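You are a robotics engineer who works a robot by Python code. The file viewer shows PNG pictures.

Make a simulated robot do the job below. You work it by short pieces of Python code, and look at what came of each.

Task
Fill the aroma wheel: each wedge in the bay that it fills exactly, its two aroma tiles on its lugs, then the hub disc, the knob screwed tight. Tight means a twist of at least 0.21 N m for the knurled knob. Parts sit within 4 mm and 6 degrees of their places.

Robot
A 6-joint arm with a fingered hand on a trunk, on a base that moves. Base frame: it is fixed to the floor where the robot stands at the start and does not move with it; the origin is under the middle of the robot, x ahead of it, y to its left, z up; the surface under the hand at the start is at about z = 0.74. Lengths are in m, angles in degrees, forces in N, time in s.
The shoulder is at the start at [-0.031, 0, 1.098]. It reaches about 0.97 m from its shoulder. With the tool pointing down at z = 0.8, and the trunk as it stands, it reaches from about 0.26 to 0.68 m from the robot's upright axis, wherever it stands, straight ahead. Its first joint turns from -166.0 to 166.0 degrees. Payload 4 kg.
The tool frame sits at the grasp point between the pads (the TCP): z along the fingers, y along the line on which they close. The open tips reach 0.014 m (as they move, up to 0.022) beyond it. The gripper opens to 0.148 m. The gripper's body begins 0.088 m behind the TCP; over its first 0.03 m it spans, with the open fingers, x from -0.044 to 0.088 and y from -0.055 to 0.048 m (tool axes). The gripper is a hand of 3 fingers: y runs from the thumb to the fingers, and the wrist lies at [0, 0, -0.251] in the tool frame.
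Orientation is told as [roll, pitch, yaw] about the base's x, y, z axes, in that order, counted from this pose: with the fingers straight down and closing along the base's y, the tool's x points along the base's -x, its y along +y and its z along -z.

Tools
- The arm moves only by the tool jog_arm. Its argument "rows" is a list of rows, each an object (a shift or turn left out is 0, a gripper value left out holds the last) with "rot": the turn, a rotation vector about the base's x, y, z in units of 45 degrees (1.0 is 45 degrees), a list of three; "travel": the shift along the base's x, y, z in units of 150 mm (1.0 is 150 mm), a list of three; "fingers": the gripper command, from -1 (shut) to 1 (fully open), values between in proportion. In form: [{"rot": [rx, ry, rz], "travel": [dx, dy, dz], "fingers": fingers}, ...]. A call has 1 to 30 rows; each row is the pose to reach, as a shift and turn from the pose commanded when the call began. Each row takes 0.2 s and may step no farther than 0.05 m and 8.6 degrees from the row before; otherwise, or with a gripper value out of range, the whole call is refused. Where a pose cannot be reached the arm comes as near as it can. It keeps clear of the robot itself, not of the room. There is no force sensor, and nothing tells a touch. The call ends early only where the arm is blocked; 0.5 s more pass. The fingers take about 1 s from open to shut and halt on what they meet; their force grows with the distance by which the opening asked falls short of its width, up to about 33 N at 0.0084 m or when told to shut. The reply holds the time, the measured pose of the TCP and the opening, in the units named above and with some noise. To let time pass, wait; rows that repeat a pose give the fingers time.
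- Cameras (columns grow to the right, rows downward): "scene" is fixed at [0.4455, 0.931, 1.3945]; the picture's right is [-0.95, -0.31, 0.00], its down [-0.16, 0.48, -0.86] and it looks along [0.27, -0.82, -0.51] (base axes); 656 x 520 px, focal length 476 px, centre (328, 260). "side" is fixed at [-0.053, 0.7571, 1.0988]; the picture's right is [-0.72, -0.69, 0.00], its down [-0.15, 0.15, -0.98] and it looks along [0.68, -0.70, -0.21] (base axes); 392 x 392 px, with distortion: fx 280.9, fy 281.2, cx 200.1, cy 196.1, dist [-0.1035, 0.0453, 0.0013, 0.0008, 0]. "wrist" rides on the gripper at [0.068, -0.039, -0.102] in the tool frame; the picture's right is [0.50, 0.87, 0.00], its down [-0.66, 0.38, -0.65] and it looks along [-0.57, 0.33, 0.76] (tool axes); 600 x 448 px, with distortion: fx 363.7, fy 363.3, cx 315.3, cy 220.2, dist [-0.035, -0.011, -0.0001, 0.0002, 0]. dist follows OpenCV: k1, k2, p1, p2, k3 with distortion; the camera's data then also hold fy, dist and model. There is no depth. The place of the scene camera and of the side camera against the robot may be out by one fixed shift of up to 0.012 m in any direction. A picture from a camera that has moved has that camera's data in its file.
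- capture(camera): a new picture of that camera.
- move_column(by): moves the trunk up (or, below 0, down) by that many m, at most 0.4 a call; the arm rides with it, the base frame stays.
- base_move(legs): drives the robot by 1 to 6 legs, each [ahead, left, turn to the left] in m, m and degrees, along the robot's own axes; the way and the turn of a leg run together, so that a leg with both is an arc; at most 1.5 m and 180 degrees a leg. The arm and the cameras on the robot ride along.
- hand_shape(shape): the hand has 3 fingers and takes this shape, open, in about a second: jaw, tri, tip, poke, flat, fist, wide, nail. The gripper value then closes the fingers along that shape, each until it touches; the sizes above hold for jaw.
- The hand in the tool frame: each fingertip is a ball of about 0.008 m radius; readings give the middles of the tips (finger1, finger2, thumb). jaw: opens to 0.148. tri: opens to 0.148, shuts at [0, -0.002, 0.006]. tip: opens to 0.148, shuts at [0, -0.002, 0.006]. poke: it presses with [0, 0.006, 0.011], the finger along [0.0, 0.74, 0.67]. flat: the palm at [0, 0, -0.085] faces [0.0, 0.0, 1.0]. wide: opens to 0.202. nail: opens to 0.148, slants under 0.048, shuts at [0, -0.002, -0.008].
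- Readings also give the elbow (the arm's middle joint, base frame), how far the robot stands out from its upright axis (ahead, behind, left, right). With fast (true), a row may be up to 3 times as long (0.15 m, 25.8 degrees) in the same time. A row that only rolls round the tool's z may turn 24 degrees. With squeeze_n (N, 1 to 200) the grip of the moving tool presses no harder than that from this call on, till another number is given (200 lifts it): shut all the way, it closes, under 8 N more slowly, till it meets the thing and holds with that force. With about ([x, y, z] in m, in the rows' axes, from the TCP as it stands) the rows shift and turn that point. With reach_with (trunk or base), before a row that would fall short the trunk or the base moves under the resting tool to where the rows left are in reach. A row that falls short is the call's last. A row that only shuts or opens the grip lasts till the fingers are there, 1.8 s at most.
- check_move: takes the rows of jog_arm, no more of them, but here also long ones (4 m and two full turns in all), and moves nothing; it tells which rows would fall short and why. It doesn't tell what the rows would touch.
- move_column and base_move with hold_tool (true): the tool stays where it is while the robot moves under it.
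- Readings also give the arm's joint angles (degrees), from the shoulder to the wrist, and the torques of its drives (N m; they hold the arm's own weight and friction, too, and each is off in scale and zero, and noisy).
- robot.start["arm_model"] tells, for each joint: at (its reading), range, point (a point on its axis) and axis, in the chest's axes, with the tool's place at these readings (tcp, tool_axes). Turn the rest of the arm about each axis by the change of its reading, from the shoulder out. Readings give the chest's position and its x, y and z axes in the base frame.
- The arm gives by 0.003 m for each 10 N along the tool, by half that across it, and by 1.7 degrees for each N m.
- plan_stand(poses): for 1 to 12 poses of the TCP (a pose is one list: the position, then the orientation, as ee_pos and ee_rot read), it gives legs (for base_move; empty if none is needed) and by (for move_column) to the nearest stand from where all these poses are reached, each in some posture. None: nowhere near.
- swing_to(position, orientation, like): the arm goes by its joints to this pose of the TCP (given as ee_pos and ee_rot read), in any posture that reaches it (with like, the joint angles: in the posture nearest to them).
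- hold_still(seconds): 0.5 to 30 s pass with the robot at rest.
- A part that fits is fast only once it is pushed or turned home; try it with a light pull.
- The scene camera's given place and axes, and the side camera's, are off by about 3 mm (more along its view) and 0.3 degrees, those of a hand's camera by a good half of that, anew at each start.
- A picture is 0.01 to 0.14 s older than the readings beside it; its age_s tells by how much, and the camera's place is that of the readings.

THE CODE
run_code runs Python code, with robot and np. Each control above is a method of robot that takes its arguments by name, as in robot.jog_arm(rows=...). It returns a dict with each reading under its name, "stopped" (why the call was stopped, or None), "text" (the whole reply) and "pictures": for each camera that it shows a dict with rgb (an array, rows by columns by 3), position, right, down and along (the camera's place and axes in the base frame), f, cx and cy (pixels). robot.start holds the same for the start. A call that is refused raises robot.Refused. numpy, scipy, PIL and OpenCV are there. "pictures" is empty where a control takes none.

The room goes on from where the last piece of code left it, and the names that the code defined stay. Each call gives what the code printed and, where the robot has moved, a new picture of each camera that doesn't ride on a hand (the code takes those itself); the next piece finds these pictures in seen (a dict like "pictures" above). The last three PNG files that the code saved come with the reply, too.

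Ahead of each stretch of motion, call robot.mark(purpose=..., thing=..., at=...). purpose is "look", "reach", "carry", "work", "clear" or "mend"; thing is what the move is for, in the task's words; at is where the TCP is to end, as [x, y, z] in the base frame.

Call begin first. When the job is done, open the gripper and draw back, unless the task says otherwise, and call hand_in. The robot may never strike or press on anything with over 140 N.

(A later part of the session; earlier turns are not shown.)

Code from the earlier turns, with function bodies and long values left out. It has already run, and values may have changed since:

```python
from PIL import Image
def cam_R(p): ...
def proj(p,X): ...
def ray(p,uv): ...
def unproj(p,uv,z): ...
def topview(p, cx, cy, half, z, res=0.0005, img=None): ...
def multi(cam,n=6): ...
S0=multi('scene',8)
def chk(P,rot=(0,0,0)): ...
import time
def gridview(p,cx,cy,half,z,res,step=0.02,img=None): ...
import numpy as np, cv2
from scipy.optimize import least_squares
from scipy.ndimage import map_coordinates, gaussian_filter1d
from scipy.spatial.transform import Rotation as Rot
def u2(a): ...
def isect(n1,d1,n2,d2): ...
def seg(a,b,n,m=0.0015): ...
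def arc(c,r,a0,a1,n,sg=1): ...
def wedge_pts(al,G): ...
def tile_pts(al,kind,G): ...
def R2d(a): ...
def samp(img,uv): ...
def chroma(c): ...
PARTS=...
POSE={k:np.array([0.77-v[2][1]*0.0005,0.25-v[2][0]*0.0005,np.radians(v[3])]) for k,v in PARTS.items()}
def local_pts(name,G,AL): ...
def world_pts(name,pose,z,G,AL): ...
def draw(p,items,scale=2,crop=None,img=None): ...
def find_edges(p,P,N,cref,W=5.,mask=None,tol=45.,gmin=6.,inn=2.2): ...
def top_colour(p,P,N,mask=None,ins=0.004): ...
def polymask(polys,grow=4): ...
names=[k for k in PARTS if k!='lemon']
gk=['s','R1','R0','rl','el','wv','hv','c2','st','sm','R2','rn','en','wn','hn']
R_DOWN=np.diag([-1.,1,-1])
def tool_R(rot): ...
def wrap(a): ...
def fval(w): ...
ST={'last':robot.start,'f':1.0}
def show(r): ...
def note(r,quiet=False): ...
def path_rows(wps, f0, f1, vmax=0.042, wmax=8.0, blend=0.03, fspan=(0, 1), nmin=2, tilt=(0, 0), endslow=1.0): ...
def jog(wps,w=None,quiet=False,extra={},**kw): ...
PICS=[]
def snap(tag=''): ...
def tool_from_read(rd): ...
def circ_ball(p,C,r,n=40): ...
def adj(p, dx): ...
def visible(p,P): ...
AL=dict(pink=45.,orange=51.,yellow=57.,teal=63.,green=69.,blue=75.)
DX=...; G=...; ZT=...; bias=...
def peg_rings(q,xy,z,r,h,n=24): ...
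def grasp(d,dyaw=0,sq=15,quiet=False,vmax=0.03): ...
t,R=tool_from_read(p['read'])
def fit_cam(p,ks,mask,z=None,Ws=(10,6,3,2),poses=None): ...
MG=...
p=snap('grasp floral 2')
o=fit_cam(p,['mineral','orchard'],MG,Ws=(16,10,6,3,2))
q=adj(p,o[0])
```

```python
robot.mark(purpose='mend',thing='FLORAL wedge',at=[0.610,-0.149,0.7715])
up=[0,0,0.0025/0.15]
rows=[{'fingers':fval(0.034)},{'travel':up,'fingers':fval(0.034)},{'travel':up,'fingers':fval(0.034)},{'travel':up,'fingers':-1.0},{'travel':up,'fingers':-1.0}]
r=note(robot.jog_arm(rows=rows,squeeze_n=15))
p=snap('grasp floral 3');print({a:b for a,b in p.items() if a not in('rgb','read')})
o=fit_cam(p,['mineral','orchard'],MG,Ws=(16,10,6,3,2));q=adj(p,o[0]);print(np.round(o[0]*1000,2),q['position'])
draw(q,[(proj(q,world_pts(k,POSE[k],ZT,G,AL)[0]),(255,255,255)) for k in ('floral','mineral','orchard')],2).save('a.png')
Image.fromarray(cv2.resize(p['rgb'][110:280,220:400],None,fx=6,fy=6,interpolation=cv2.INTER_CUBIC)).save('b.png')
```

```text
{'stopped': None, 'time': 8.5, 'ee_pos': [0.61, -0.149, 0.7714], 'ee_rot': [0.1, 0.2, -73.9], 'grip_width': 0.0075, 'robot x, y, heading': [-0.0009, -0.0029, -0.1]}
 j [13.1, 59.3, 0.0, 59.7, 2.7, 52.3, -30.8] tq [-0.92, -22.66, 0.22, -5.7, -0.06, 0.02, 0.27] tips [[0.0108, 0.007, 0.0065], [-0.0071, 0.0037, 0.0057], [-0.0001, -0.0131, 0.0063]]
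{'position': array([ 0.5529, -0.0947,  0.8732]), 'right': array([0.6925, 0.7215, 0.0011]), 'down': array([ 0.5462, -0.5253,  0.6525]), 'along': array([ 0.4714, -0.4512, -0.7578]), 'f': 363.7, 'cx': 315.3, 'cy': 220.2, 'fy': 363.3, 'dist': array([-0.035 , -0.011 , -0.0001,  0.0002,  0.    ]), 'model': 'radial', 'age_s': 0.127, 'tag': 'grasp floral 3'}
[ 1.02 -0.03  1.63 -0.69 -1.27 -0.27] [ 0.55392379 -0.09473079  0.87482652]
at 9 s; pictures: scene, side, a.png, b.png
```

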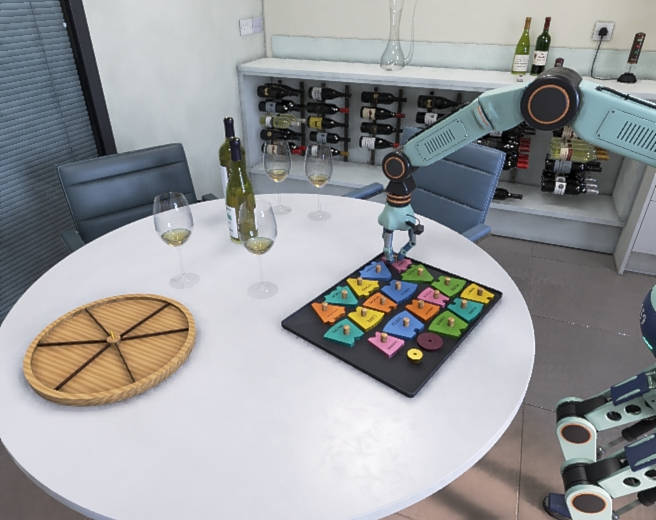

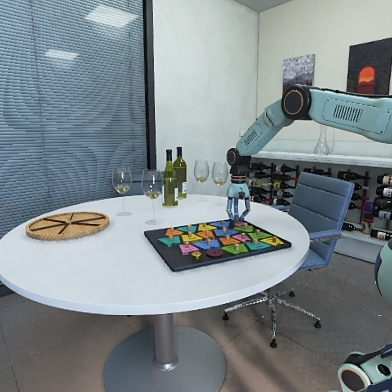

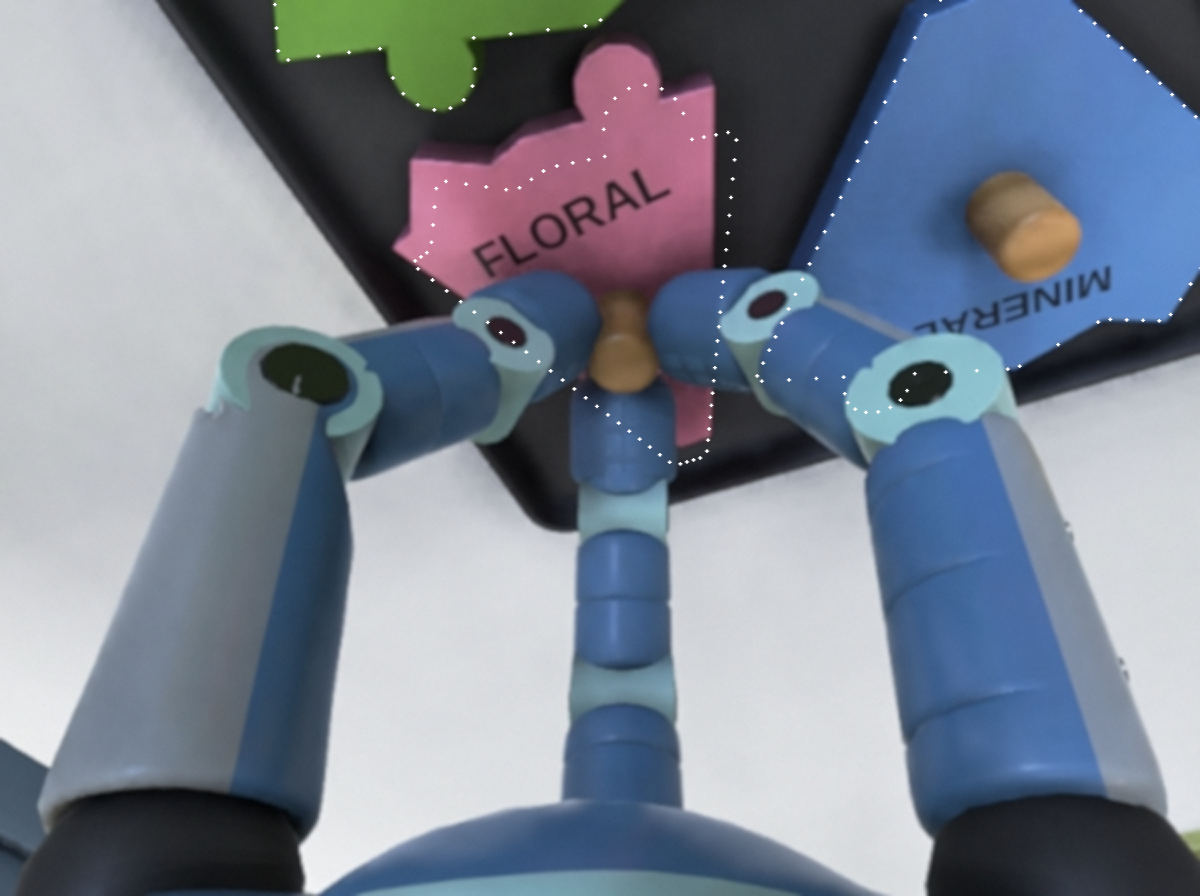

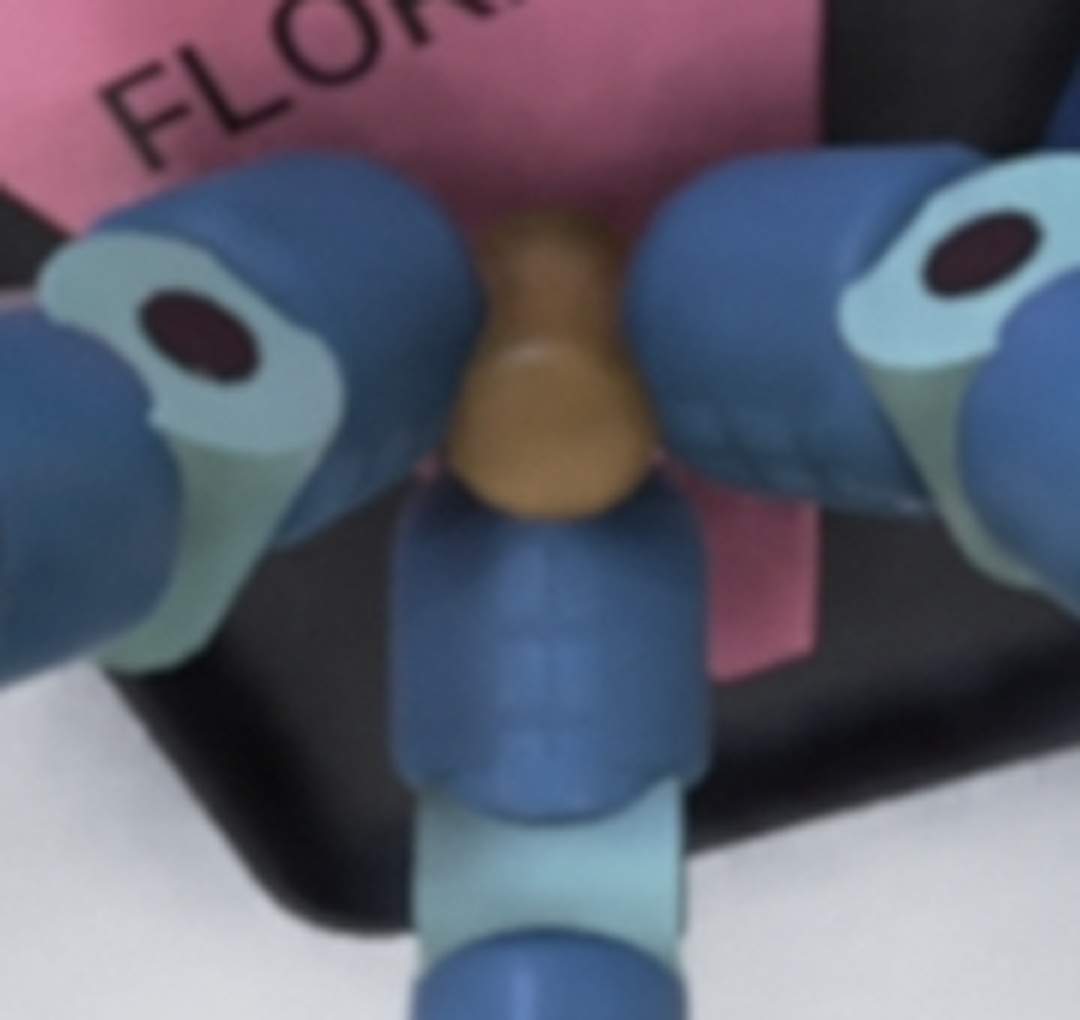

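```python
src=r'''
# nominal camera mount
_a=np.radians(-30);_e=np.arcsin(0.757)
_al=np.array([-np.cos(_a)*np.cos(_e),-np.sin(_a)*np.cos(_e),np.sin(_e)]);_r=np.array([0.5,np.sqrt(0.75),0]);_d=np.cross(_al,_r)
RCT=np.array([_r,_d,_al]);PCT=np.array([0.068,-0.03925,-0.102])
def cam_at(p,t,R):
    q={k:p[k] for k in ('f','fy','cx','cy','dist','rgb')};q['_f']=p.setdefault('_f',p['rgb'].astype(np.float32))
    q['position']=t+R@PCT;A=RCT@R.T;q['right'],q['down'],q['along']=A
    return q
def hand_cam(p): return cam_at(p,np.zeros(3),R_DOWN)     # hand frame: TCP at origin, z up, yaw 0
def part6(name,x):
    # x: peg foot xyz, yaw, tilt about x, y
    P,N=local_pts(name,G,AL);R=(Rot.from_rotvec([x[4],x[5],0])*Rot.from_rotvec([0,0,x[3]])).as_matrix()
    return np.c_[P,0*P[:,0]]@R.T+x[:3],np.c_[N,0*N[:,0]]@R.T,R
def peg_top(x,n=16):
    R=Rot.from_rotvec([x[4],x[5],0]).as_matrix();t=np.linspace(0,2*np.pi,n,endpoint=False);U=np.c_[np.cos(t),np.sin(t),0*t]
    return (U*0.006+[0,0,0.016])@R.T+x[:3],U@R.T
def fit_part(q,name,x0,mask,Ws=(14,8,5,3,2),prior=(0.01,0.01,0.004,0.2,0.03,0.03),cen=None):
    x=np.array(x0,float);cen=x.copy() if cen is None else np.array(cen,float);pr=np.array(prior)
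    for Wd in Ws:
        P,N,R=part6(name,x);vis=visible(q,P);c=top_colour(q,P[vis],N[vis],mask,ins=0.005)
        E,m,ok=find_edges(q,P,N,c,Wd,mask,tol=50);ok&=vis
        s=least_squares(lambda y:np.r_[(((proj(q,part6(name,y)[0])-E)*m).sum(1)+bias)[ok],(y-cen)/pr*0.3],x,loss='soft_l1' if Wd>3 else 'cauchy',f_scale=0.5,x_scale=[1e-3]*3+[0.02]*3);x=s.x
    r=s.fun[:ok.sum()]
    return x,dict(n=int(ok.sum()),med=round(float(np.median(abs(r))),2),inl=int((abs(r)<0.7).sum()),E=E[ok])
def fmt(x): return 'xyz %s yaw %.2f tilt %s'%(np.round(np.array(x[:3])*1000,2),np.degrees(x[3]),np.round(np.degrees(x[4:6]),2))
'''
open('geo.py','a').write(src); exec(src)
MC=polymask([[(226,155),(245,142),(272,134),(292,140),(302,158),(295,186),(265,202),(250,222),(177,242),(178,280),(160,410),(150,448),(0,448),(18,400),(95,205),(110,180),(135,162),(175,167)],
[(323,158),(335,138),(380,132),(405,134),(415,150),(455,168),(495,167),(510,205),(585,400),(600,448),(463,448),(430,235),(392,210),(375,197),(335,190)],
[(284,195),(337,190),(340,400),(281,400)],[(150,448),(230,410),(310,398),(400,412),(465,448)],[(295,145),(328,145),(330,200),(292,200)]],6)
p=PICS[-1];q=hand_cam(p)
x,inf=fit_part(q,'floral',[-0.003,-0.002,-0.0198,np.radians(158.3+73.9+3),0,0],MC);print('on tray',fmt(x),inf['n'],inf['med'],inf['inl'])
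robot.mark(purpose='carry',thing='FLORAL wedge',at=[1.067,0.309,0.775])
r=jog([[0,0,0.04,0]],vmax=0.025)
p=snap('lift floral');q=hand_cam(p)
x,inf=fit_part(q,'floral',x,MC);print('lifted',fmt(x),inf['n'],inf['med'],inf['inl']);XH=x
draw(q,[(proj(q,part6('floral',x)[0]),(255,255,255)),(proj(q,peg_top(x)[0]),(255,0,0)),(inf['E'],(0,255,0))],4,(170,0,450,260)).save('a.png')
```

```text
on tray xyz [ -4.14  -4.17 -19.44] yaw 236.09 tilt [-0.02  0.14] 41 0.06 41
{'stopped': None, 'time': 9.4, 'ee_pos': [0.6114, -0.1493, 0.8098], 'ee_rot': [0.1, 0.1, -73.9], 'grip_width': 0.0076, 'robot x, y, heading': [-0.0009, -0.0029, -0.1]}
 j [13.2, 55.6, 0.0, 60.5, 2.7, 55.3, -30.7] tq [-0.95, -23.84, 0.37, -5.8, -0.15, 0.06, 0.28] tips [[0.0108, 0.007, 0.0065], [-0.0069, 0.004, 0.0043], [-0.0001, -0.0131, 0.0063]]
lifted xyz [ -4.68  -3.86 -20.12] yaw 236.06 tilt [-1.7  -5.47] 40 0.29 25
at 9 s; pictures: scene, side, a.png
```

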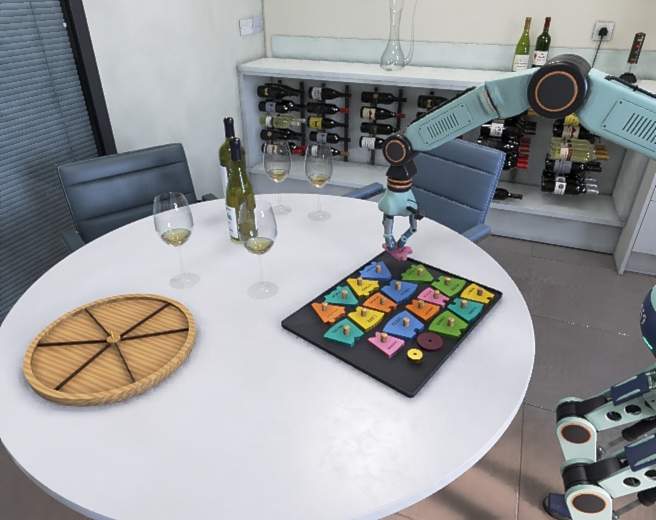

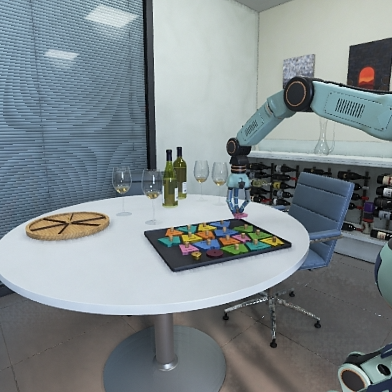

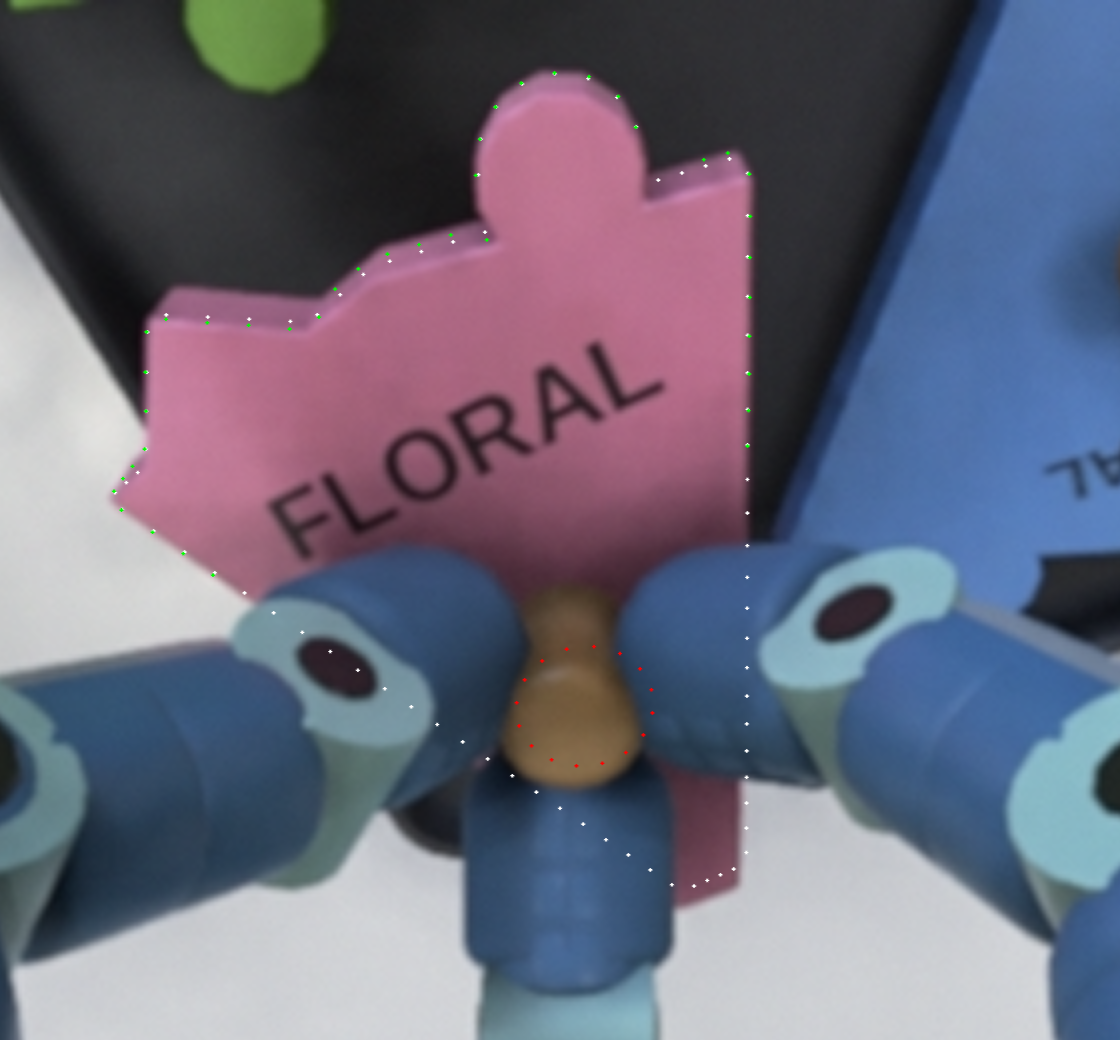

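```python
src=r'''
TH=0.008
HUE=dict(pink=335,orange=25,yellow=52,teal=172,green=95,blue=217,wood=33,plum=338)
def hsv(C):
    a=cv2.cvtColor((np.clip(C,0,255)/255.).astype(np.float32).reshape(-1,1,3),cv2.COLOR_RGB2HSV).reshape(C.shape);return a[...,0],a[...,1],a[...,2]
def is_col(C,col):
    h,s,v=hsv(C);dh=abs(wrap(h-HUE[col]))
    lim=dict(pink=(28,0.2),orange=(10,0.58),yellow=(10,0.55),teal=(18,0.35),green=(22,0.35),blue=(14,0.3),wood=(14,0.3),plum=(28,0.2))[col]
    return (dh<lim[0])&(s>lim[1])&(v>0.06)
def edges2(p,P,T,N,col,sil,W,mask=None,gmin=2.5,inn=2.0,cap=15.,test=None):
    # P points, T tangents, N a direction that maps to the outside; sil: outside is not of the colour
    img=p.setdefault('_f',p['rgb'].astype(np.float32))
    uv=proj(p,P);tp=proj(p,P+1e-4*T)-uv;m=np.c_[tp[:,1],-tp[:,0]];m/=np.linalg.norm(m,axis=1,keepdims=True)
    m*=np.sign(((proj(p,P+1e-4*N)-uv)*m).sum(1))[:,None];tt=np.c_[-m[:,1],m[:,0]]
    st=0.25;k=int(round(inn/st));ts=np.arange(-W-k*st,W+k*st+1e-6,st)
    Q=uv[:,None]+ts[None,:,None]*m[:,None];C=(samp(img,Q)+samp(img,Q+tt[:,None]*0.9)+samp(img,Q-tt[:,None]*0.9))/3
    g=np.linalg.norm(gaussian_filter1d(C,2,axis=1,order=1)/st,axis=-1)
    Cin=np.roll(C,k,1);Cout=np.roll(C,-k,1)
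    if test is not None: ok=test(Cin,Cout)
    else:
        ic=is_col(C,col);ok=np.roll(ic,k,1)&np.where(np.asarray(sil)[:,None],~np.roll(ic,-k-4,1)|(Cout.sum(-1)<0.5*Cin.sum(-1)),True)
    ok[:,:k]=False;ok[:,-k:]=False
    pk=(g>=np.roll(g,1,1))&(g>np.roll(g,-1,1))&ok&(g>gmin)
    sc=np.where(pk,np.minimum(g,cap)*np.exp(-0.5*(ts/(0.7*W))**2),0)
    j=sc.argmax(1);i=np.arange(len(P));good=sc[i,j]>0
    j=np.clip(j,1,len(ts)-2);a,b,c=g[i,j-1],g[i,j],g[i,j+1]
    t=ts[j]+st*np.clip(0.5*(a-c)/(a-2*b+c-1e-9),-1,1);E=uv+t[:,None]*m
    li=((Cin[i,j]/255)**2.2).sum(-1);lo=((Cout[i,j]/255)**2.2).sum(-1);con=(li-lo)/(li+lo+1e-6)
    H,Wd=img.shape[:2]
    good&=(E[:,0]>3)&(E[:,0]<Wd-4)&(E[:,1]>3)&(E[:,1]<H-4)&visible(p,P)
    if mask is not None:
        Ei=np.clip(np.nan_to_num(E),0,[Wd-1,H-1]).astype(int);good&=mask[Ei[:,1],Ei[:,0]]==0
    return E,m,good,con,b
def dense_local(name):
    P,N=local_pts(name,G,AL);return np.c_[P,0*P[:,0]],np.c_[N,0*N[:,0]]
def R6(x): return (Rot.from_rotvec([x[4],x[5],0])*Rot.from_rotvec([0,0,x[3]])).as_matrix()
def inside_poly(uv,poly):
    poly=poly.astype(np.float32).reshape(-1,1,2)
    return np.array([cv2.pointPolygonTest(poly,(float(a),float(b)),True) for a,b in uv])
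def part_obs(q,name,x,W,mask,usetop=True,peg=True,pegmask=None,bottom=True):
    col=PARTS[name][0];L,Nl=dense_local(name);R=R6(x);P=L@R.T+x[:3];N=Nl@R.T;T=np.cross(R[:,2],N)
    Lb=L-[0,0,TH];Pb=Lb@R.T+x[:3]
    ut=proj(q,P);ub=proj(q,Pb);face=((q['position']-P)*N).sum(1)>0
    tp=proj(q,P+1e-4*T)-ut;tp/=np.linalg.norm(tp,axis=1,keepdims=True);wall=abs(np.cross(tp,ub-ut))
    out=[]
    sel=~face|((wall>3.0)&usetop)
    E,m,ok,con,g=edges2(q,P,T,N,col,~face,W,mask);ok&=sel
    ok&=~face|(np.linalg.norm(E-ut,axis=1)<wall*0.5)
    out.append((L[ok],E[ok],m[ok],con[ok],np.where(face,0.6,1.0)[ok]))
    if bottom:
        sel=face&((wall>3.0)|(not usetop))&(inside_poly(ub,ut)<-1.0)
        E,m,ok,con,g=edges2(q,Pb,T,N,col,np.ones(len(P),bool),W,mask,inn=1.5);ok&=sel
        out.append((Lb[ok],E[ok],m[ok],con[ok],np.full(ok.sum(),0.7)))
    if peg:
        t=np.linspace(0,2*np.pi,28,endpoint=False);U=np.c_[np.cos(t),np.sin(t),0*t];Lp=U*0.006+[0,0,0.016];Pp=Lp@R.T+x[:3];Np=U@R.T
        v=q['position']-Pp;v[:,2]=0;v/=np.linalg.norm(v,axis=1,keepdims=True)
        E,m,ok,con,g=edges2(q,Pp,np.cross(R[:,2],Np),Np,'wood',np.ones(len(t),bool),W,pegmask);ok&=(v*Np).sum(1)<0.05
        out.append((Lp[ok],E[ok],m[ok],con[ok],np.full(ok.sum(),0.8)))
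    return [np.concatenate(a) for a in zip(*out)]
EB=0.42
def fit_part(q,name,x0,mask,Ws=(12,7,4,2.5,2),prior=(0.01,0.01,0.004,0.2,0.05,0.05),cen=None,**kw):
    x=np.array(x0,float);cen=x.copy() if cen is None else np.array(cen,float);pr=np.array(prior)
    for Wd in Ws:
        L,E,m,con,w=part_obs(q,name,x,Wd,mask,usetop=Wd<5,**kw)
        f=lambda y:((proj(q,L@R6(y).T+y[:3])-E)*m).sum(1)+EB*con
        s=least_squares(lambda y:np.r_[f(y)*w,(y-cen)/pr*0.3],x,loss='soft_l1' if Wd>3 else 'cauchy',f_scale=0.4,x_scale=[1e-3]*3+[0.02]*3);x=s.x
    r=f(x);J=s.jac;sd=np.sqrt(np.diag(np.linalg.inv(J.T@J)))*0.3
    return x,dict(n=len(r),med=round(float(np.median(abs(r))),2),inl=int((abs(r)<0.7).sum()),E=E,sd=sd)
def finf(inf): return 'n %d inl %d med %.2f sd %s %s'%(inf['n'],inf['inl'],inf['med'],np.round(inf['sd'][:3]*1000,2),np.round(np.degrees(inf['sd'][3:]),2))
def part_draw(q,name,x,col=(255,255,255)):
    L,N=dense_local(name);R=R6(x);P=L@R.T+x[:3];face=((q['position']-P)*(N@R.T)).sum(1)>0;v=visible(q,P)
    return [(proj(q,P[v]),col),(proj(q,(P-TH*R[:,2])[face&v]),(0,255,255)),(proj(q,peg_top(x)[0]),(255,0,0))]
'''
open('geo.py','a').write(src); exec(src)
import warnings;warnings.filterwarnings('ignore')
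q=hand_cam(PICS[-2]);x,inf=fit_part(q,'floral',[-0.004,-0.004,-0.0195,np.radians(236),0,0],MC);print('on tray',fmt(x),finf(inf))
q=hand_cam(PICS[-1]);x,inf=fit_part(q,'floral',x,MC);print('lifted',fmt(x),finf(inf));XH=x
draw(q,part_draw(q,'floral',x)+[(inf['E'],(0,255,0))],4,(170,0,450,260)).save('a.png')
```

```text
on tray xyz [ -2.94  -3.16 -20.75] yaw 236.18 tilt [ 0.67 -0.46] n 56 inl 44 med 0.24 sd [0.13 0.09 0.19] [0.11 0.16 0.28]
lifted xyz [ -3.87  -3.98 -18.3 ] yaw 235.51 tilt [ 1.31 -3.38] n 71 inl 60 med 0.24 sd [0.06 0.05 0.17] [0.09 0.27 0.38]
at 9 s; pictures: a.png
```

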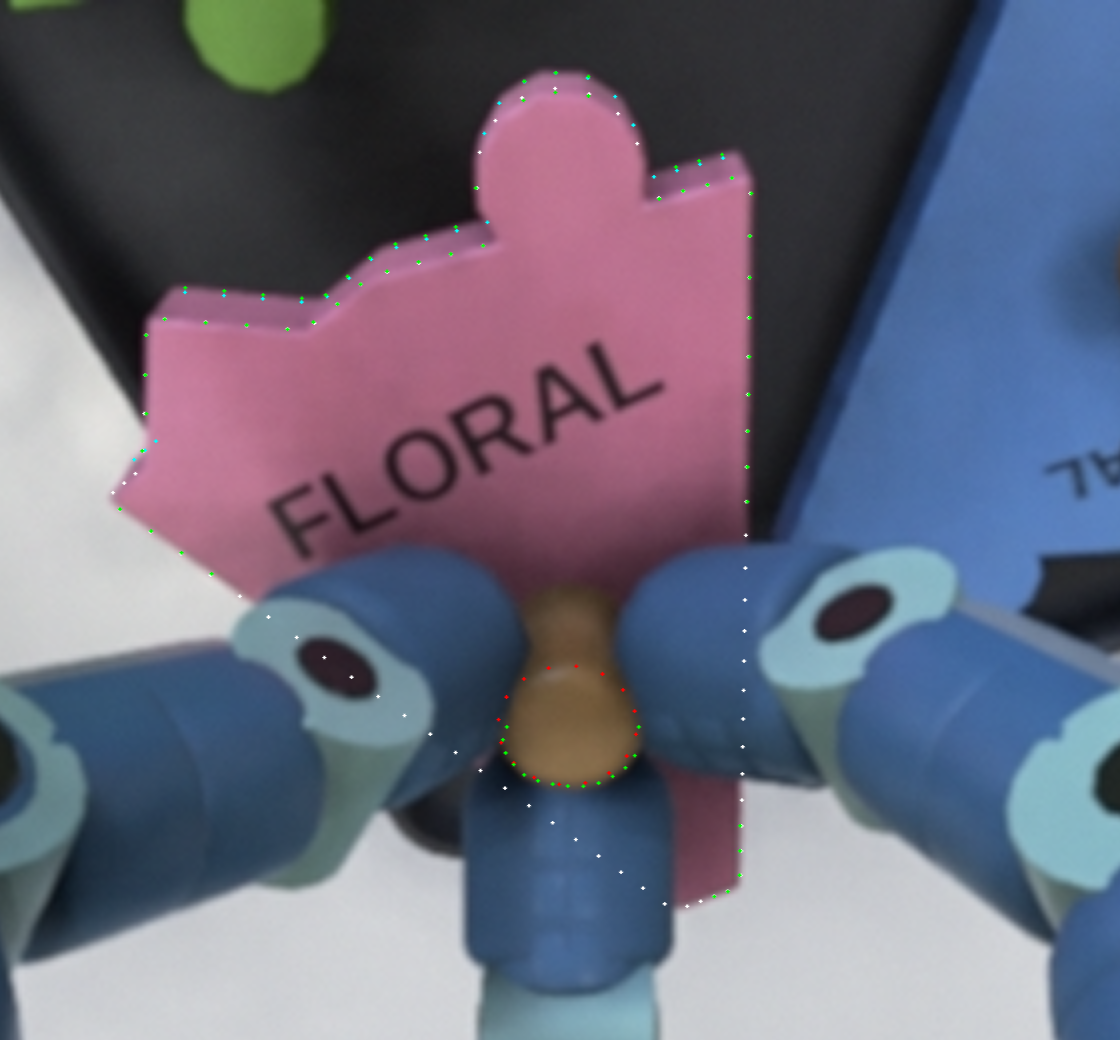

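```python
src=r'''
NP=28
def model_pts(name,G):
    P,N=local_pts(name,G,AL);n=len(P);z=np.zeros((n,1))
    t=np.linspace(0,2*np.pi,NP,endpoint=False);U=np.c_[np.cos(t),np.sin(t),0*t]
    # 0: top edge as silhouette, 1: top edge above a seen wall, 2: bottom edge, 3: peg top
    return np.vstack([np.c_[P,z],np.c_[P-G['ch']*N,z],np.c_[P,z-G['th']],U*G['pr']+[0,0,G['ph']]]),np.c_[N,z],U,n
def part_obs(q,name,x,W,mask,usetop=True,peg=True,pegmask=None,bottom=True):
    col=PARTS[name][0];L,Nl,U,n=model_pts(name,G);R=R6(x);A=L@R.T+x[:3];N=Nl@R.T;T=np.cross(R[:,2],N)
    P=A[:n];Pb=A[2*n:3*n];Pp=A[3*n:];I=np.arange(n)
    ut=proj(q,P);ub=proj(q,Pb);face=((q['position']-P)*N).sum(1)>0
    tp=proj(q,P+1e-4*T)-ut;tp/=np.linalg.norm(tp,axis=1,keepdims=True);d=ub-ut;wall=abs(tp[:,0]*d[:,1]-tp[:,1]*d[:,0])
    out=[];sel=~face|((wall>4.0)&usetop)
    E,m,ok,con,g=edges2(q,P,T,N,col,~face,W,mask);ok&=sel
    ok&=~face|(np.linalg.norm(E-ut,axis=1)<wall*0.5)
    out.append(((I+n*face)[ok],E[ok],m[ok],con[ok],np.where(face,0.6,1.0)[ok]))
    if bottom:
        sel=face&((wall>4.0)|(not usetop))&(inside_poly(ub,ut)<-1.0)
        E,m,ok,con,g=edges2(q,Pb,T,N,col,np.ones(n,bool),W,mask,inn=1.5);ok&=sel&(con>0.3)|sel&(con<-0.3)
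        out.append(((I+2*n)[ok],E[ok],m[ok],con[ok],np.full(ok.sum(),0.6)))
    if peg:
        Np=U@R.T;v=q['position']-Pp;v[:,2]=0;v/=np.linalg.norm(v,axis=1,keepdims=True)
        E,m,ok,con,g=edges2(q,Pp,np.cross(R[:,2],Np),Np,'wood',np.ones(NP,bool),W,pegmask);ok&=(v*Np).sum(1)<-0.15
        out.append(((np.arange(NP)+3*n)[ok],E[ok],m[ok],con[ok],np.full(ok.sum(),0.7)))
    return [np.concatenate(a) for a in zip(*out)]
def fit_part(q,name,x0,mask,Ws=(12,7,4,2.5,2),prior=(0.01,0.01,0.004,0.2,0.05,0.05),cen=None,**kw):
    x=np.array(x0,float);cen=x.copy() if cen is None else np.array(cen,float);pr=np.array(prior);LL=model_pts(name,G)[0]
    for Wd in Ws:
        I,E,m,con,w=part_obs(q,name,x,Wd,mask,usetop=Wd<5,**kw);L=LL[I]
        f=lambda y:((proj(q,L@R6(y).T+y[:3])-E)*m).sum(1)+G['eb']*con
        s=least_squares(lambda y:np.r_[f(y)*w,(y-cen)/pr*0.3],x,loss='soft_l1' if Wd>3 else 'cauchy',f_scale=0.4,x_scale=[1e-3]*3+[0.02]*3);x=s.x
    r=f(x);J=s.jac;sd=np.sqrt(np.diag(np.linalg.inv(J.T@J)))*0.3
    return x,dict(n=len(r),med=round(float(np.median(abs(r))),2),inl=int((abs(r)<0.7).sum()),E=E,sd=sd,r=r,I=I)
'''
open('geo.py','a').write(src); exec(src)
G.update(ch=0.0,th=0.008,pr=0.006,ph=0.016,eb=0.42)
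PICS[3]['mask']=MG;PICS[4]['mask']=cv2.bitwise_or(MG,MC);PICS[5]['mask']=MC;PICS[6]['mask']=MC
BV={0:names,2:['floral','mineral'],3:['mineral','orchard','floral'],5:['mineral','orchard','floral'],6:['mineral','floral']}
BDX={0:DX[0].copy(),2:DX[1].copy()}
for i in (3,5,6): BDX[i]=fit_cam(PICS[i],['mineral','orchard'],PICS[i]['mask'],Ws=(16,10,6,3,2))[0]
BX={}
for i,x0 in ((3,None),(5,None)):
    q=adj(PICS[i],BDX[i]);BX[i]=fit_part(q,'floral',[*POSE['floral'][:2],ZT,POSE['floral'][2]+0.04,0,0],PICS[i]['mask'],Ws=(20,12,7,4,2.5),prior=(0.01,0.01,0.0001,0.2,0.001,0.001))[0]
q=adj(PICS[6],BDX[6]);Rw=cam_R(q).T@RCT@R_DOWN.T;tw=q['position']-Rw@R_DOWN@PCT
def to_world(x,tw,Rw):
    R=Rw@R6(x);zax=R[:,2];ax=np.cross([0,0,1.],zax);s=np.linalg.norm(ax);rv=ax/s*np.arcsin(s) if s>1e-9 else np.zeros(3)
    Rz=Rot.from_rotvec(-rv).as_matrix()@R
    return np.r_[tw+Rw@x[:3],np.arctan2(Rz[1,0],Rz[0,0]),rv[:2]]
BX[6]=to_world(XH,tw,Rw)
gk2=gk+['ch','th','pr','ph','pw','pt','eb']
def bundle(BV,BDX,BX,Ws=(3,2.5,2)):
    global G,ZT
    ids=list(BV);fx=list(BX);nm=sorted({k for v in BV.values() for k in v})
    for Wd in Ws:
        def xof(i,k,po,z,bx): return bx[i] if (k=='floral' and i in bx) else np.r_[po[k][:2],z,po[k][2],0,0]
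        obs={(i,k):part_obs(adj(PICS[i],BDX[i]),k,xof(i,k,POSE,ZT,BX),Wd,PICS[i]['mask'],pegmask=None if (i in BX and k=='floral') else PICS[i]['mask']) for i in ids for k in BV[i]}
        x0=np.r_[[G[a] for a in gk2],np.concatenate([POSE[k] for k in nm]),np.concatenate([BDX[i] for i in ids]),np.concatenate([BX[i] for i in fx]),ZT]
        a=len(gk2);b=a+3*len(nm);c=b+6*len(ids)
        def unpack(x):
            g=dict(G);g.update(zip(gk2,x))
            return g,dict(zip(nm,x[a:b].reshape(-1,3))),dict(zip(ids,x[b:c].reshape(-1,6))),dict(zip(fx,x[c:-1].reshape(-1,6))),x[-1]
        def res(x):
            g,po,dx,bx,z=unpack(x);R=[];qs={i:adj(PICS[i],dx[i]) for i in ids};LL={k:model_pts(k,g)[0] for k in nm}
            for (i,k),(I,E,m,con,w) in obs.items():
                y=xof(i,k,po,z,bx);R.append((((proj(qs[i],LL[k][I]@R6(y).T+y[:3])-E)*m).sum(1)+g['eb']*con)*w)
            for i in ids: R.append(dx[i]/np.array([1e-3]*3+[0.002]*3)*0.3)
            for i in (3,5): R.append(np.r_[(bx[i][2]-z)/1e-4,bx[i][4:]/0.002]*0.3)
            return np.concatenate(R)
        s=least_squares(res,x0,loss='cauchy',f_scale=0.4,x_scale=np.r_[[1e-3]*(a-1),0.3,[1e-3,1e-3,0.02]*len(nm),([1e-3]*3+[0.003]*3)*len(ids),([1e-3]*3+[0.02]*3)*len(fx),1e-3],max_nfev=12)
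        G,po,dx,bx,ZT=unpack(s.x);POSE.update(po);BDX.update(dx);BX.update(bx)
        print(np.median(abs(s.fun)),len(s.fun),ZT)
t0=time.time();bundle(BV,BDX,BX);print(time.time()-t0)
print({k:round(float(v)*1000,2) for k,v in G.items()})
for i in BDX: print(i,np.round(BDX[i]*1000,2))
for i in BX: print(i,fmt(BX[i]))
q=hand_cam(PICS[5]);x,inf=fit_part(q,'floral',[-0.004,-0.004,-0.0195,np.radians(236),0,0],MC);print('on tray',fmt(x),finf(inf))
q=hand_cam(PICS[6]);x,inf=fit_part(q,'floral',x,MC);print('lifted',fmt(x),finf(inf));XH=x
draw(q,part_draw(q,'floral',x)+[(inf['E'],(0,255,0))],4,(170,0,450,260)).save('a.png')
```

```text
0.05893003342367775 1420 0.7515764307831855
0.062341326237134904 1554 0.7514428694673106
0.06125035597359613 1555 0.7514403053224507
49.594501972198486
{'s': 2.22, 'R1': 88.04, 'c1': 0.3, 'R0': 15.9, 'c0': 0.0, 'rl': 6.76, 'el': 2.98, 'wv': 9.87, 'hv': 8.9, 'c2': -0.71, 'st': 1.81, 'sm': 0.08, 'R2': 148.66, 'rn': 7.41, 'en': 2.31, 'wn': 10.39, 'hn': 9.08, 'pw': 49.94, 'pt': 112.83, 'ch': 0.04, 'th': 8.97, 'pr': 6.12, 'ph': 16.23, 'eb': 315.77}
0 [-0.15  0.17  0.02 -0.74  0.61  0.14]
2 [-0.3   0.11 -0.37 -1.47 -1.14 -0.99]
3 [ 0.98 -0.3   0.54 -0.64 -0.29  0.92]
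5 [ 0.54 -0.49  0.6   1.34 -0.26 -0.39]
6 [-1.25  0.51 -1.   -0.74 -0.47  0.39]
3 xyz [ 609.38 -150.59  751.4 ] yaw 160.58 tilt [-0.01 -0.06]
5 xyz [ 605.65 -146.82  751.5 ] yaw 162.25 tilt [-0.04 -0.16]
6 xyz [ 607.74 -147.52  790.96] yaw 161.67 tilt [-3.06 -1.98]
on tray xyz [ -3.54  -3.6  -20.11] yaw 236.07 tilt [ 0.14 -0.41] n 72 inl 69 med 0.08 sd [0.06 0.03 0.1 ] [0.09 0.14 0.23]
lifted xyz [ -3.09  -3.31 -19.64] yaw 235.48 tilt [ 0.89 -3.57] n 61 inl 61 med 0.07 sd [0.05 0.04 0.11] [0.08 0.15 0.24]
at 9 s; pictures: a.png
```

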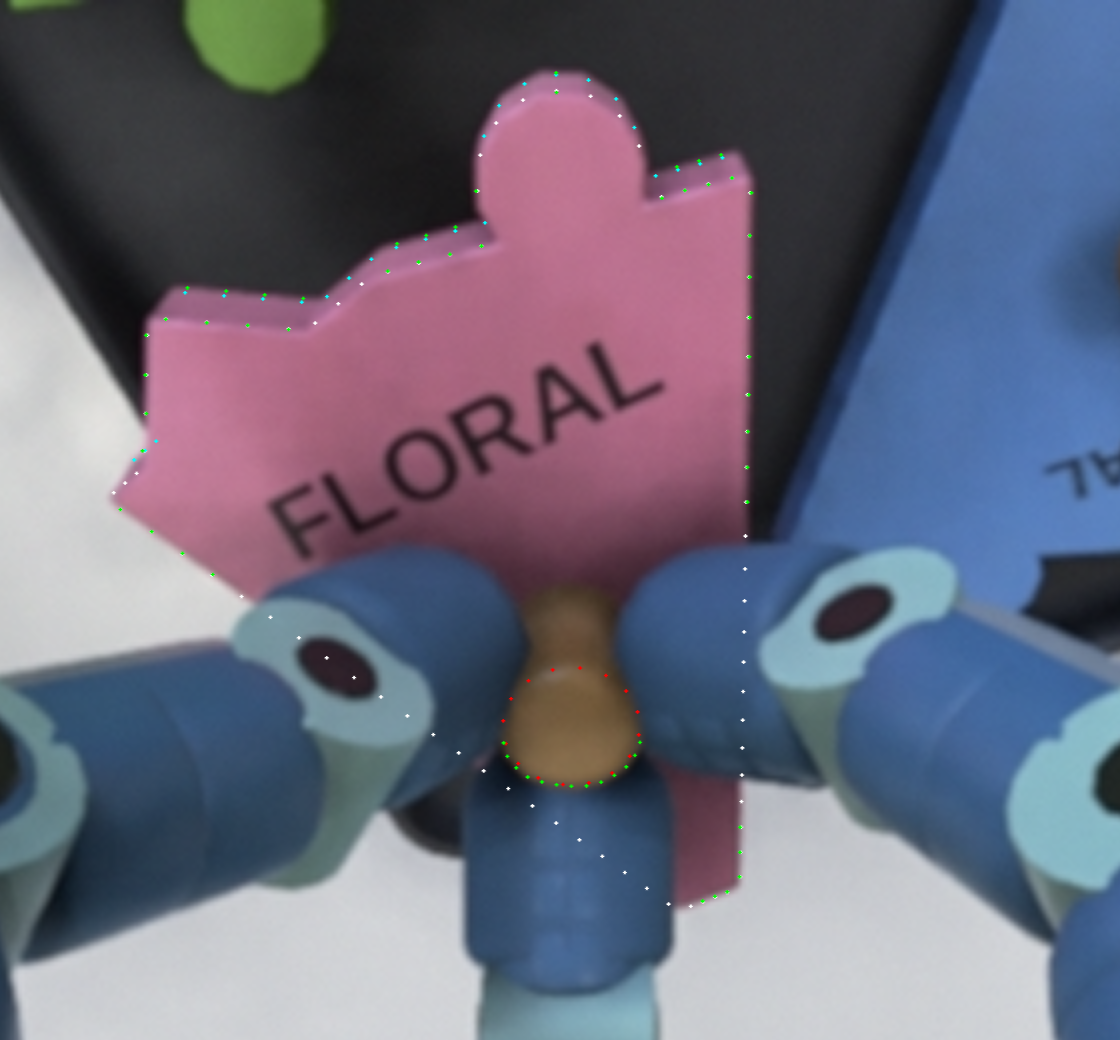

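```python
def fit_ext(p,ks,dx0,Ws=(4,3,2,1.5)):
    dx=np.array(dx0,float)
    for Wd in Ws:
        q=adj(p,dx);ob=[]
        for k in ks:
            P,N=world_pts(k,POSE[k],ZT,G,AL);c=top_colour(q,P,N,None,ins=0.008)
            E,m,ok=find_edges(q,P,N,c,Wd,None,inn=1.5);ob.append((P[ok],E[ok],m[ok]))
        P,E,m=[np.vstack(a) for a in zip(*ob)]
        s=least_squares(lambda x:np.r_[((proj(adj(p,x),P)-E)*m).sum(1)+0.2,x/np.array([8e-3]*3+[0.005]*3)*0.5],dx,loss='soft_l1',f_scale=0.3,x_scale=[1e-3]*3+[3e-3]*3);dx=s.x
    return dx,np.median(abs(s.fun)),len(P)
P0=dict(POSE)
o=fit_ext(S0,names,[-0.007,0.004,0,0,0,0]);print(np.round(o[0]*1000,1),o[1:]);SDX=o[0];SC=adj(S0,SDX)
# lemon from the scene picture
x=np.array([0.3875,-0.065,np.radians(-21.6)])
for Wd in (4,3,2,1.5):
    P,N=world_pts('lemon',x,ZT,G,AL);c=top_colour(SC,P,N,None,ins=0.008);E,m,ok=find_edges(SC,P,N,c,Wd,None,inn=1.5)
    x=least_squares(lambda y:(((proj(SC,world_pts('lemon',y,ZT,G,AL)[0])-E)*m).sum(1)+0.2)[ok],x,loss='soft_l1',f_scale=0.3,x_scale=[1e-3,1e-3,0.02]).x
POSE['lemon']=x;print('lemon',x[:2],np.degrees(x[2]))
WH=dict(x=1.092,y=0.352,a0=332.5,zf=0.752,zr=0.761,zt=0.764,zh=0.761,z0=0.738,t=0.0015,rh=0.015,Ri=0.15,Ro=0.163,zs=0.781)
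BAYS=['orange','teal','yellow','green','pink','blue']
def rib_angles(W): return W['a0']+np.r_[0,np.cumsum([AL[b] for b in BAYS])[:-1]]
def bay_az(col,W): i=BAYS.index(col);return rib_angles(W)[i]+AL[col]/2
def ring(c,r,z,n=90):
    t=np.linspace(0,2*np.pi,n,endpoint=False);return np.c_[c[0]+r*np.cos(t),c[1]+r*np.sin(t),np.full(n,z)]
def wheel_draw(q,W):
    c=(W['x'],W['y']);L=[(ring(c,W['Ri'],W['zt']),(255,0,0)),(ring(c,W['Ro'],W['zt']),(255,0,0)),(ring(c,W['Ro'],W['z0']),(0,0,255)),(ring(c,W['Ri'],W['zf']),(0,160,0)),(ring(c,W['rh'],W['zh'],20),(255,0,0)),(np.array([[*c,W['zh']],[*c,W['zs']]]),(0,0,255))]
    r=np.linspace(W['rh'],W['Ri'],20)
    for a in np.radians(rib_angles(W)):
        for sg in (-1,1):
            xy=np.array(c)+r[:,None]*u2(a)+sg*W['t']*u2(a+np.pi/2)
            L+=[(np.c_[xy,np.full(20,W['zr'])],(255,255,255)),(np.c_[xy,np.full(20,W['zf'])],(0,255,0))]
    return [(proj(q,P[visible(q,P)]),col) for P,col in L]
draw(SC,wheel_draw(SC,WH),7,(15,285,205,415)).save('a.png')
```

```text
[-6.   2.8 -0.4  2.2 -0.4 -2.1] (np.float64(0.09242968705298948), 1242)
lemon [ 0.38412324 -0.05675941] -21.707481894150156
at 9 s; pictures: a.png
```

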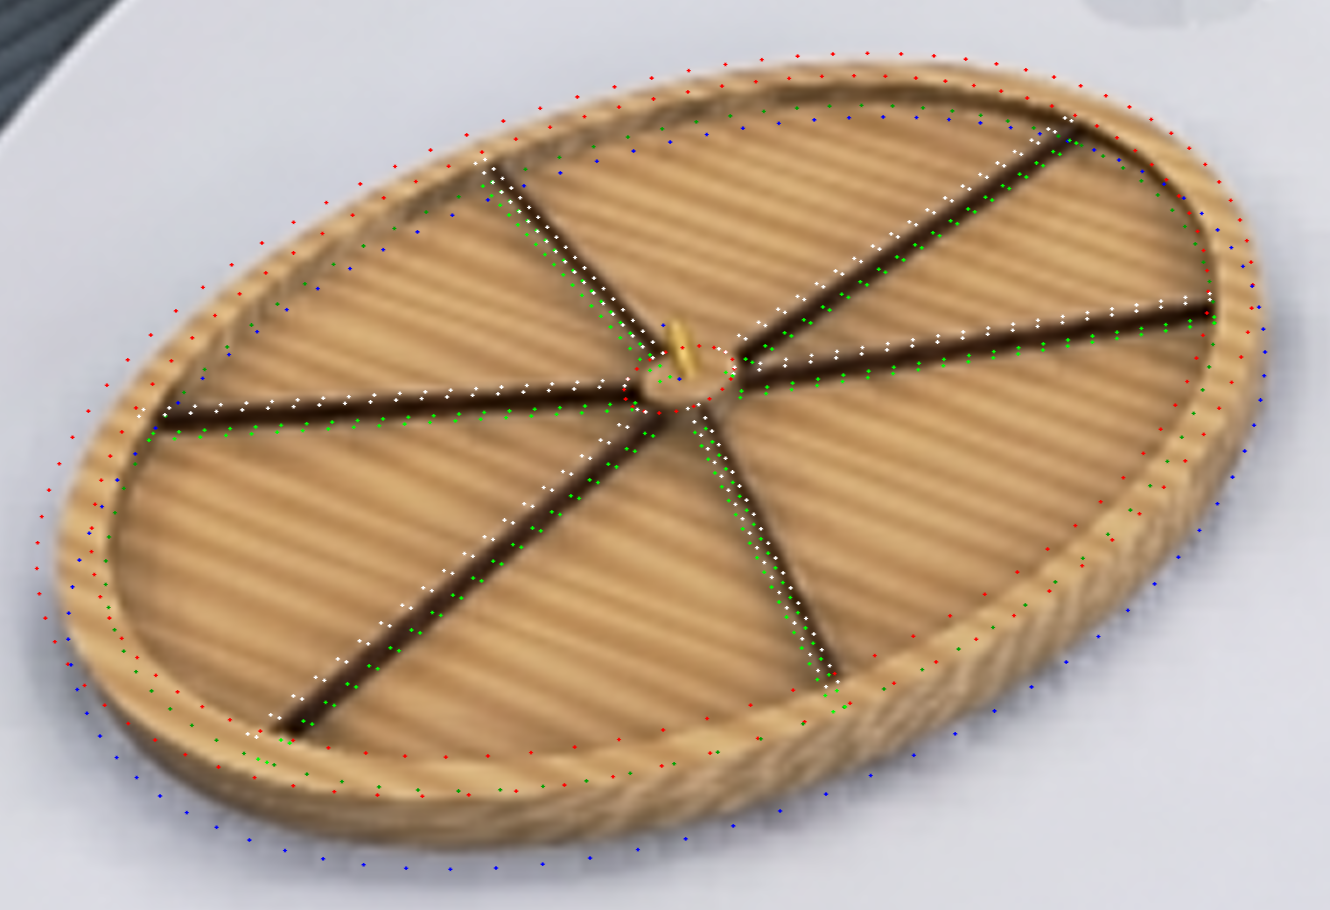

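```python
src=r'''
TC=np.array([0.877,0.05])
def stand(ang,d=0.80,dh=0): return np.r_[TC+d*u2(np.radians(ang)),wrap(ang+180+dh)]
def base_now(): return np.array(ST['last']['robot x, y, heading'],float)
def leg_to(b1,b0=None):
    b0=base_now() if b0 is None else b0
    d=R2d(-np.radians(b0[2]))@(b1[:2]-b0[:2]);th=np.radians(wrap(b1[2]-b0[2]))
    if abs(th)>1e-4:
        V=np.array([[np.sin(th),-(1-np.cos(th))],[1-np.cos(th),np.sin(th)]])/th;d=np.linalg.solve(V,d)
    return [float(d[0]),float(d[1]),float(np.degrees(th))]
def ride(p,b_from,b_to):
    # a pose [x,y,z,yaw] that rides with the robot from one stand to another
    dth=wrap(b_to[2]-b_from[2]);return np.r_[b_to[:2]+R2d(np.radians(dth))@(np.array(p[:2])-b_from[:2]),p[2],p[3]+dth]
def ee_now(): r=ST['last'];return np.r_[r['ee_pos'],r['ee_rot'][2]]
def arm_az(p,b): ax=b[:2]-0.045*u2(np.radians(b[2]));d=np.array(p[:2])-ax;return np.degrees(np.arctan2(d[1],d[0]))
def j7_of(p,b): return wrap(-87.3-(p[3]-arm_az(p,b)))
def dyaw_to(p,b):
    # the turn that ends in pose p without passing the wrist's stop
    e=ee_now();d=wrap(p[3]-e[3]);j=ST['last']['joint angles'][6]-(d-wrap(arm_az(p,b)-arm_az(e,b)))
    if j>180: d+=360;j-=360
    if j<-180: d-=360;j+=360
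    return d,j
'''
open('mot.py','a').write(src); exec(src)
WH.update(x=1.088,y=0.353,zt=0.761,zr=0.759,z0=0.74)
az=bay_az('pink',WH);peg=np.array([WH['x'],WH['y']])+G['pw']*u2(np.radians(az))
yaw=wrap(az-np.degrees(XH[3]));tg=np.r_[peg-R2d(np.radians(yaw))@XH[:2],0.845,yaw]
bW=stand(100,0.80);pre=ride(tg,bW,base_now());dy,j=dyaw_to(pre,base_now());print(az,tg,pre,dy,j,leg_to(bW))
d=pre[:3]-ee_now()[:3]
wps=[[d[0]*0.2,d[1]*0.15,d[2],dy*0.15],[*d,dy]]
try:
    r=jog(wps,wmax=12,blend=0.05)
except robot.Refused as e:
    print('refused',e);r=jog(wps,wmax=8,blend=0.05)
p=snap('pre floral');q=hand_cam(p);x,inf=fit_part(q,'floral',XH,MC);print(fmt(x),finf(inf))
draw(q,part_draw(q,'floral',x),2).save('a.png')
```

```text
595.0 [ 1.06247373  0.31537731  0.845      -0.47949551] [ 0.57035989  0.22484157  0.845      79.42050449] 153.32050448754717 -151.18189555220675 [0.026815425896302706, 1.2151768583344895, -79.9]
refused row 2 steps farther than a row can; nothing moved
{'stopped': None, 'time': 14.3, 'ee_pos': [0.5699, 0.2251, 0.8467], 'ee_rot': [0.1, -0.2, 79.3], 'grip_width': 0.0076, 'robot x, y, heading': [-0.0009, -0.0029, -0.1]}
 j [-20.7, 49.5, 0.0, 67.4, -3.5, 54.8, -146.7] tq [-3.95, -21.69, 0.05, -6.13, -0.13, 0.09, 0.35] tips [[0.0108, 0.007, 0.0065], [-0.0069, 0.004, 0.0043], [-0.0001, -0.0131, 0.0063]]
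xyz [ -3.08  -3.22 -19.65] yaw 236.74 tilt [ 0.46 -2.58] n 51 inl 48 med 0.20 sd [0.08 0.05 0.14] [0.1  0.17 0.25]
at 14 s; pictures: scene, side, a.png
```

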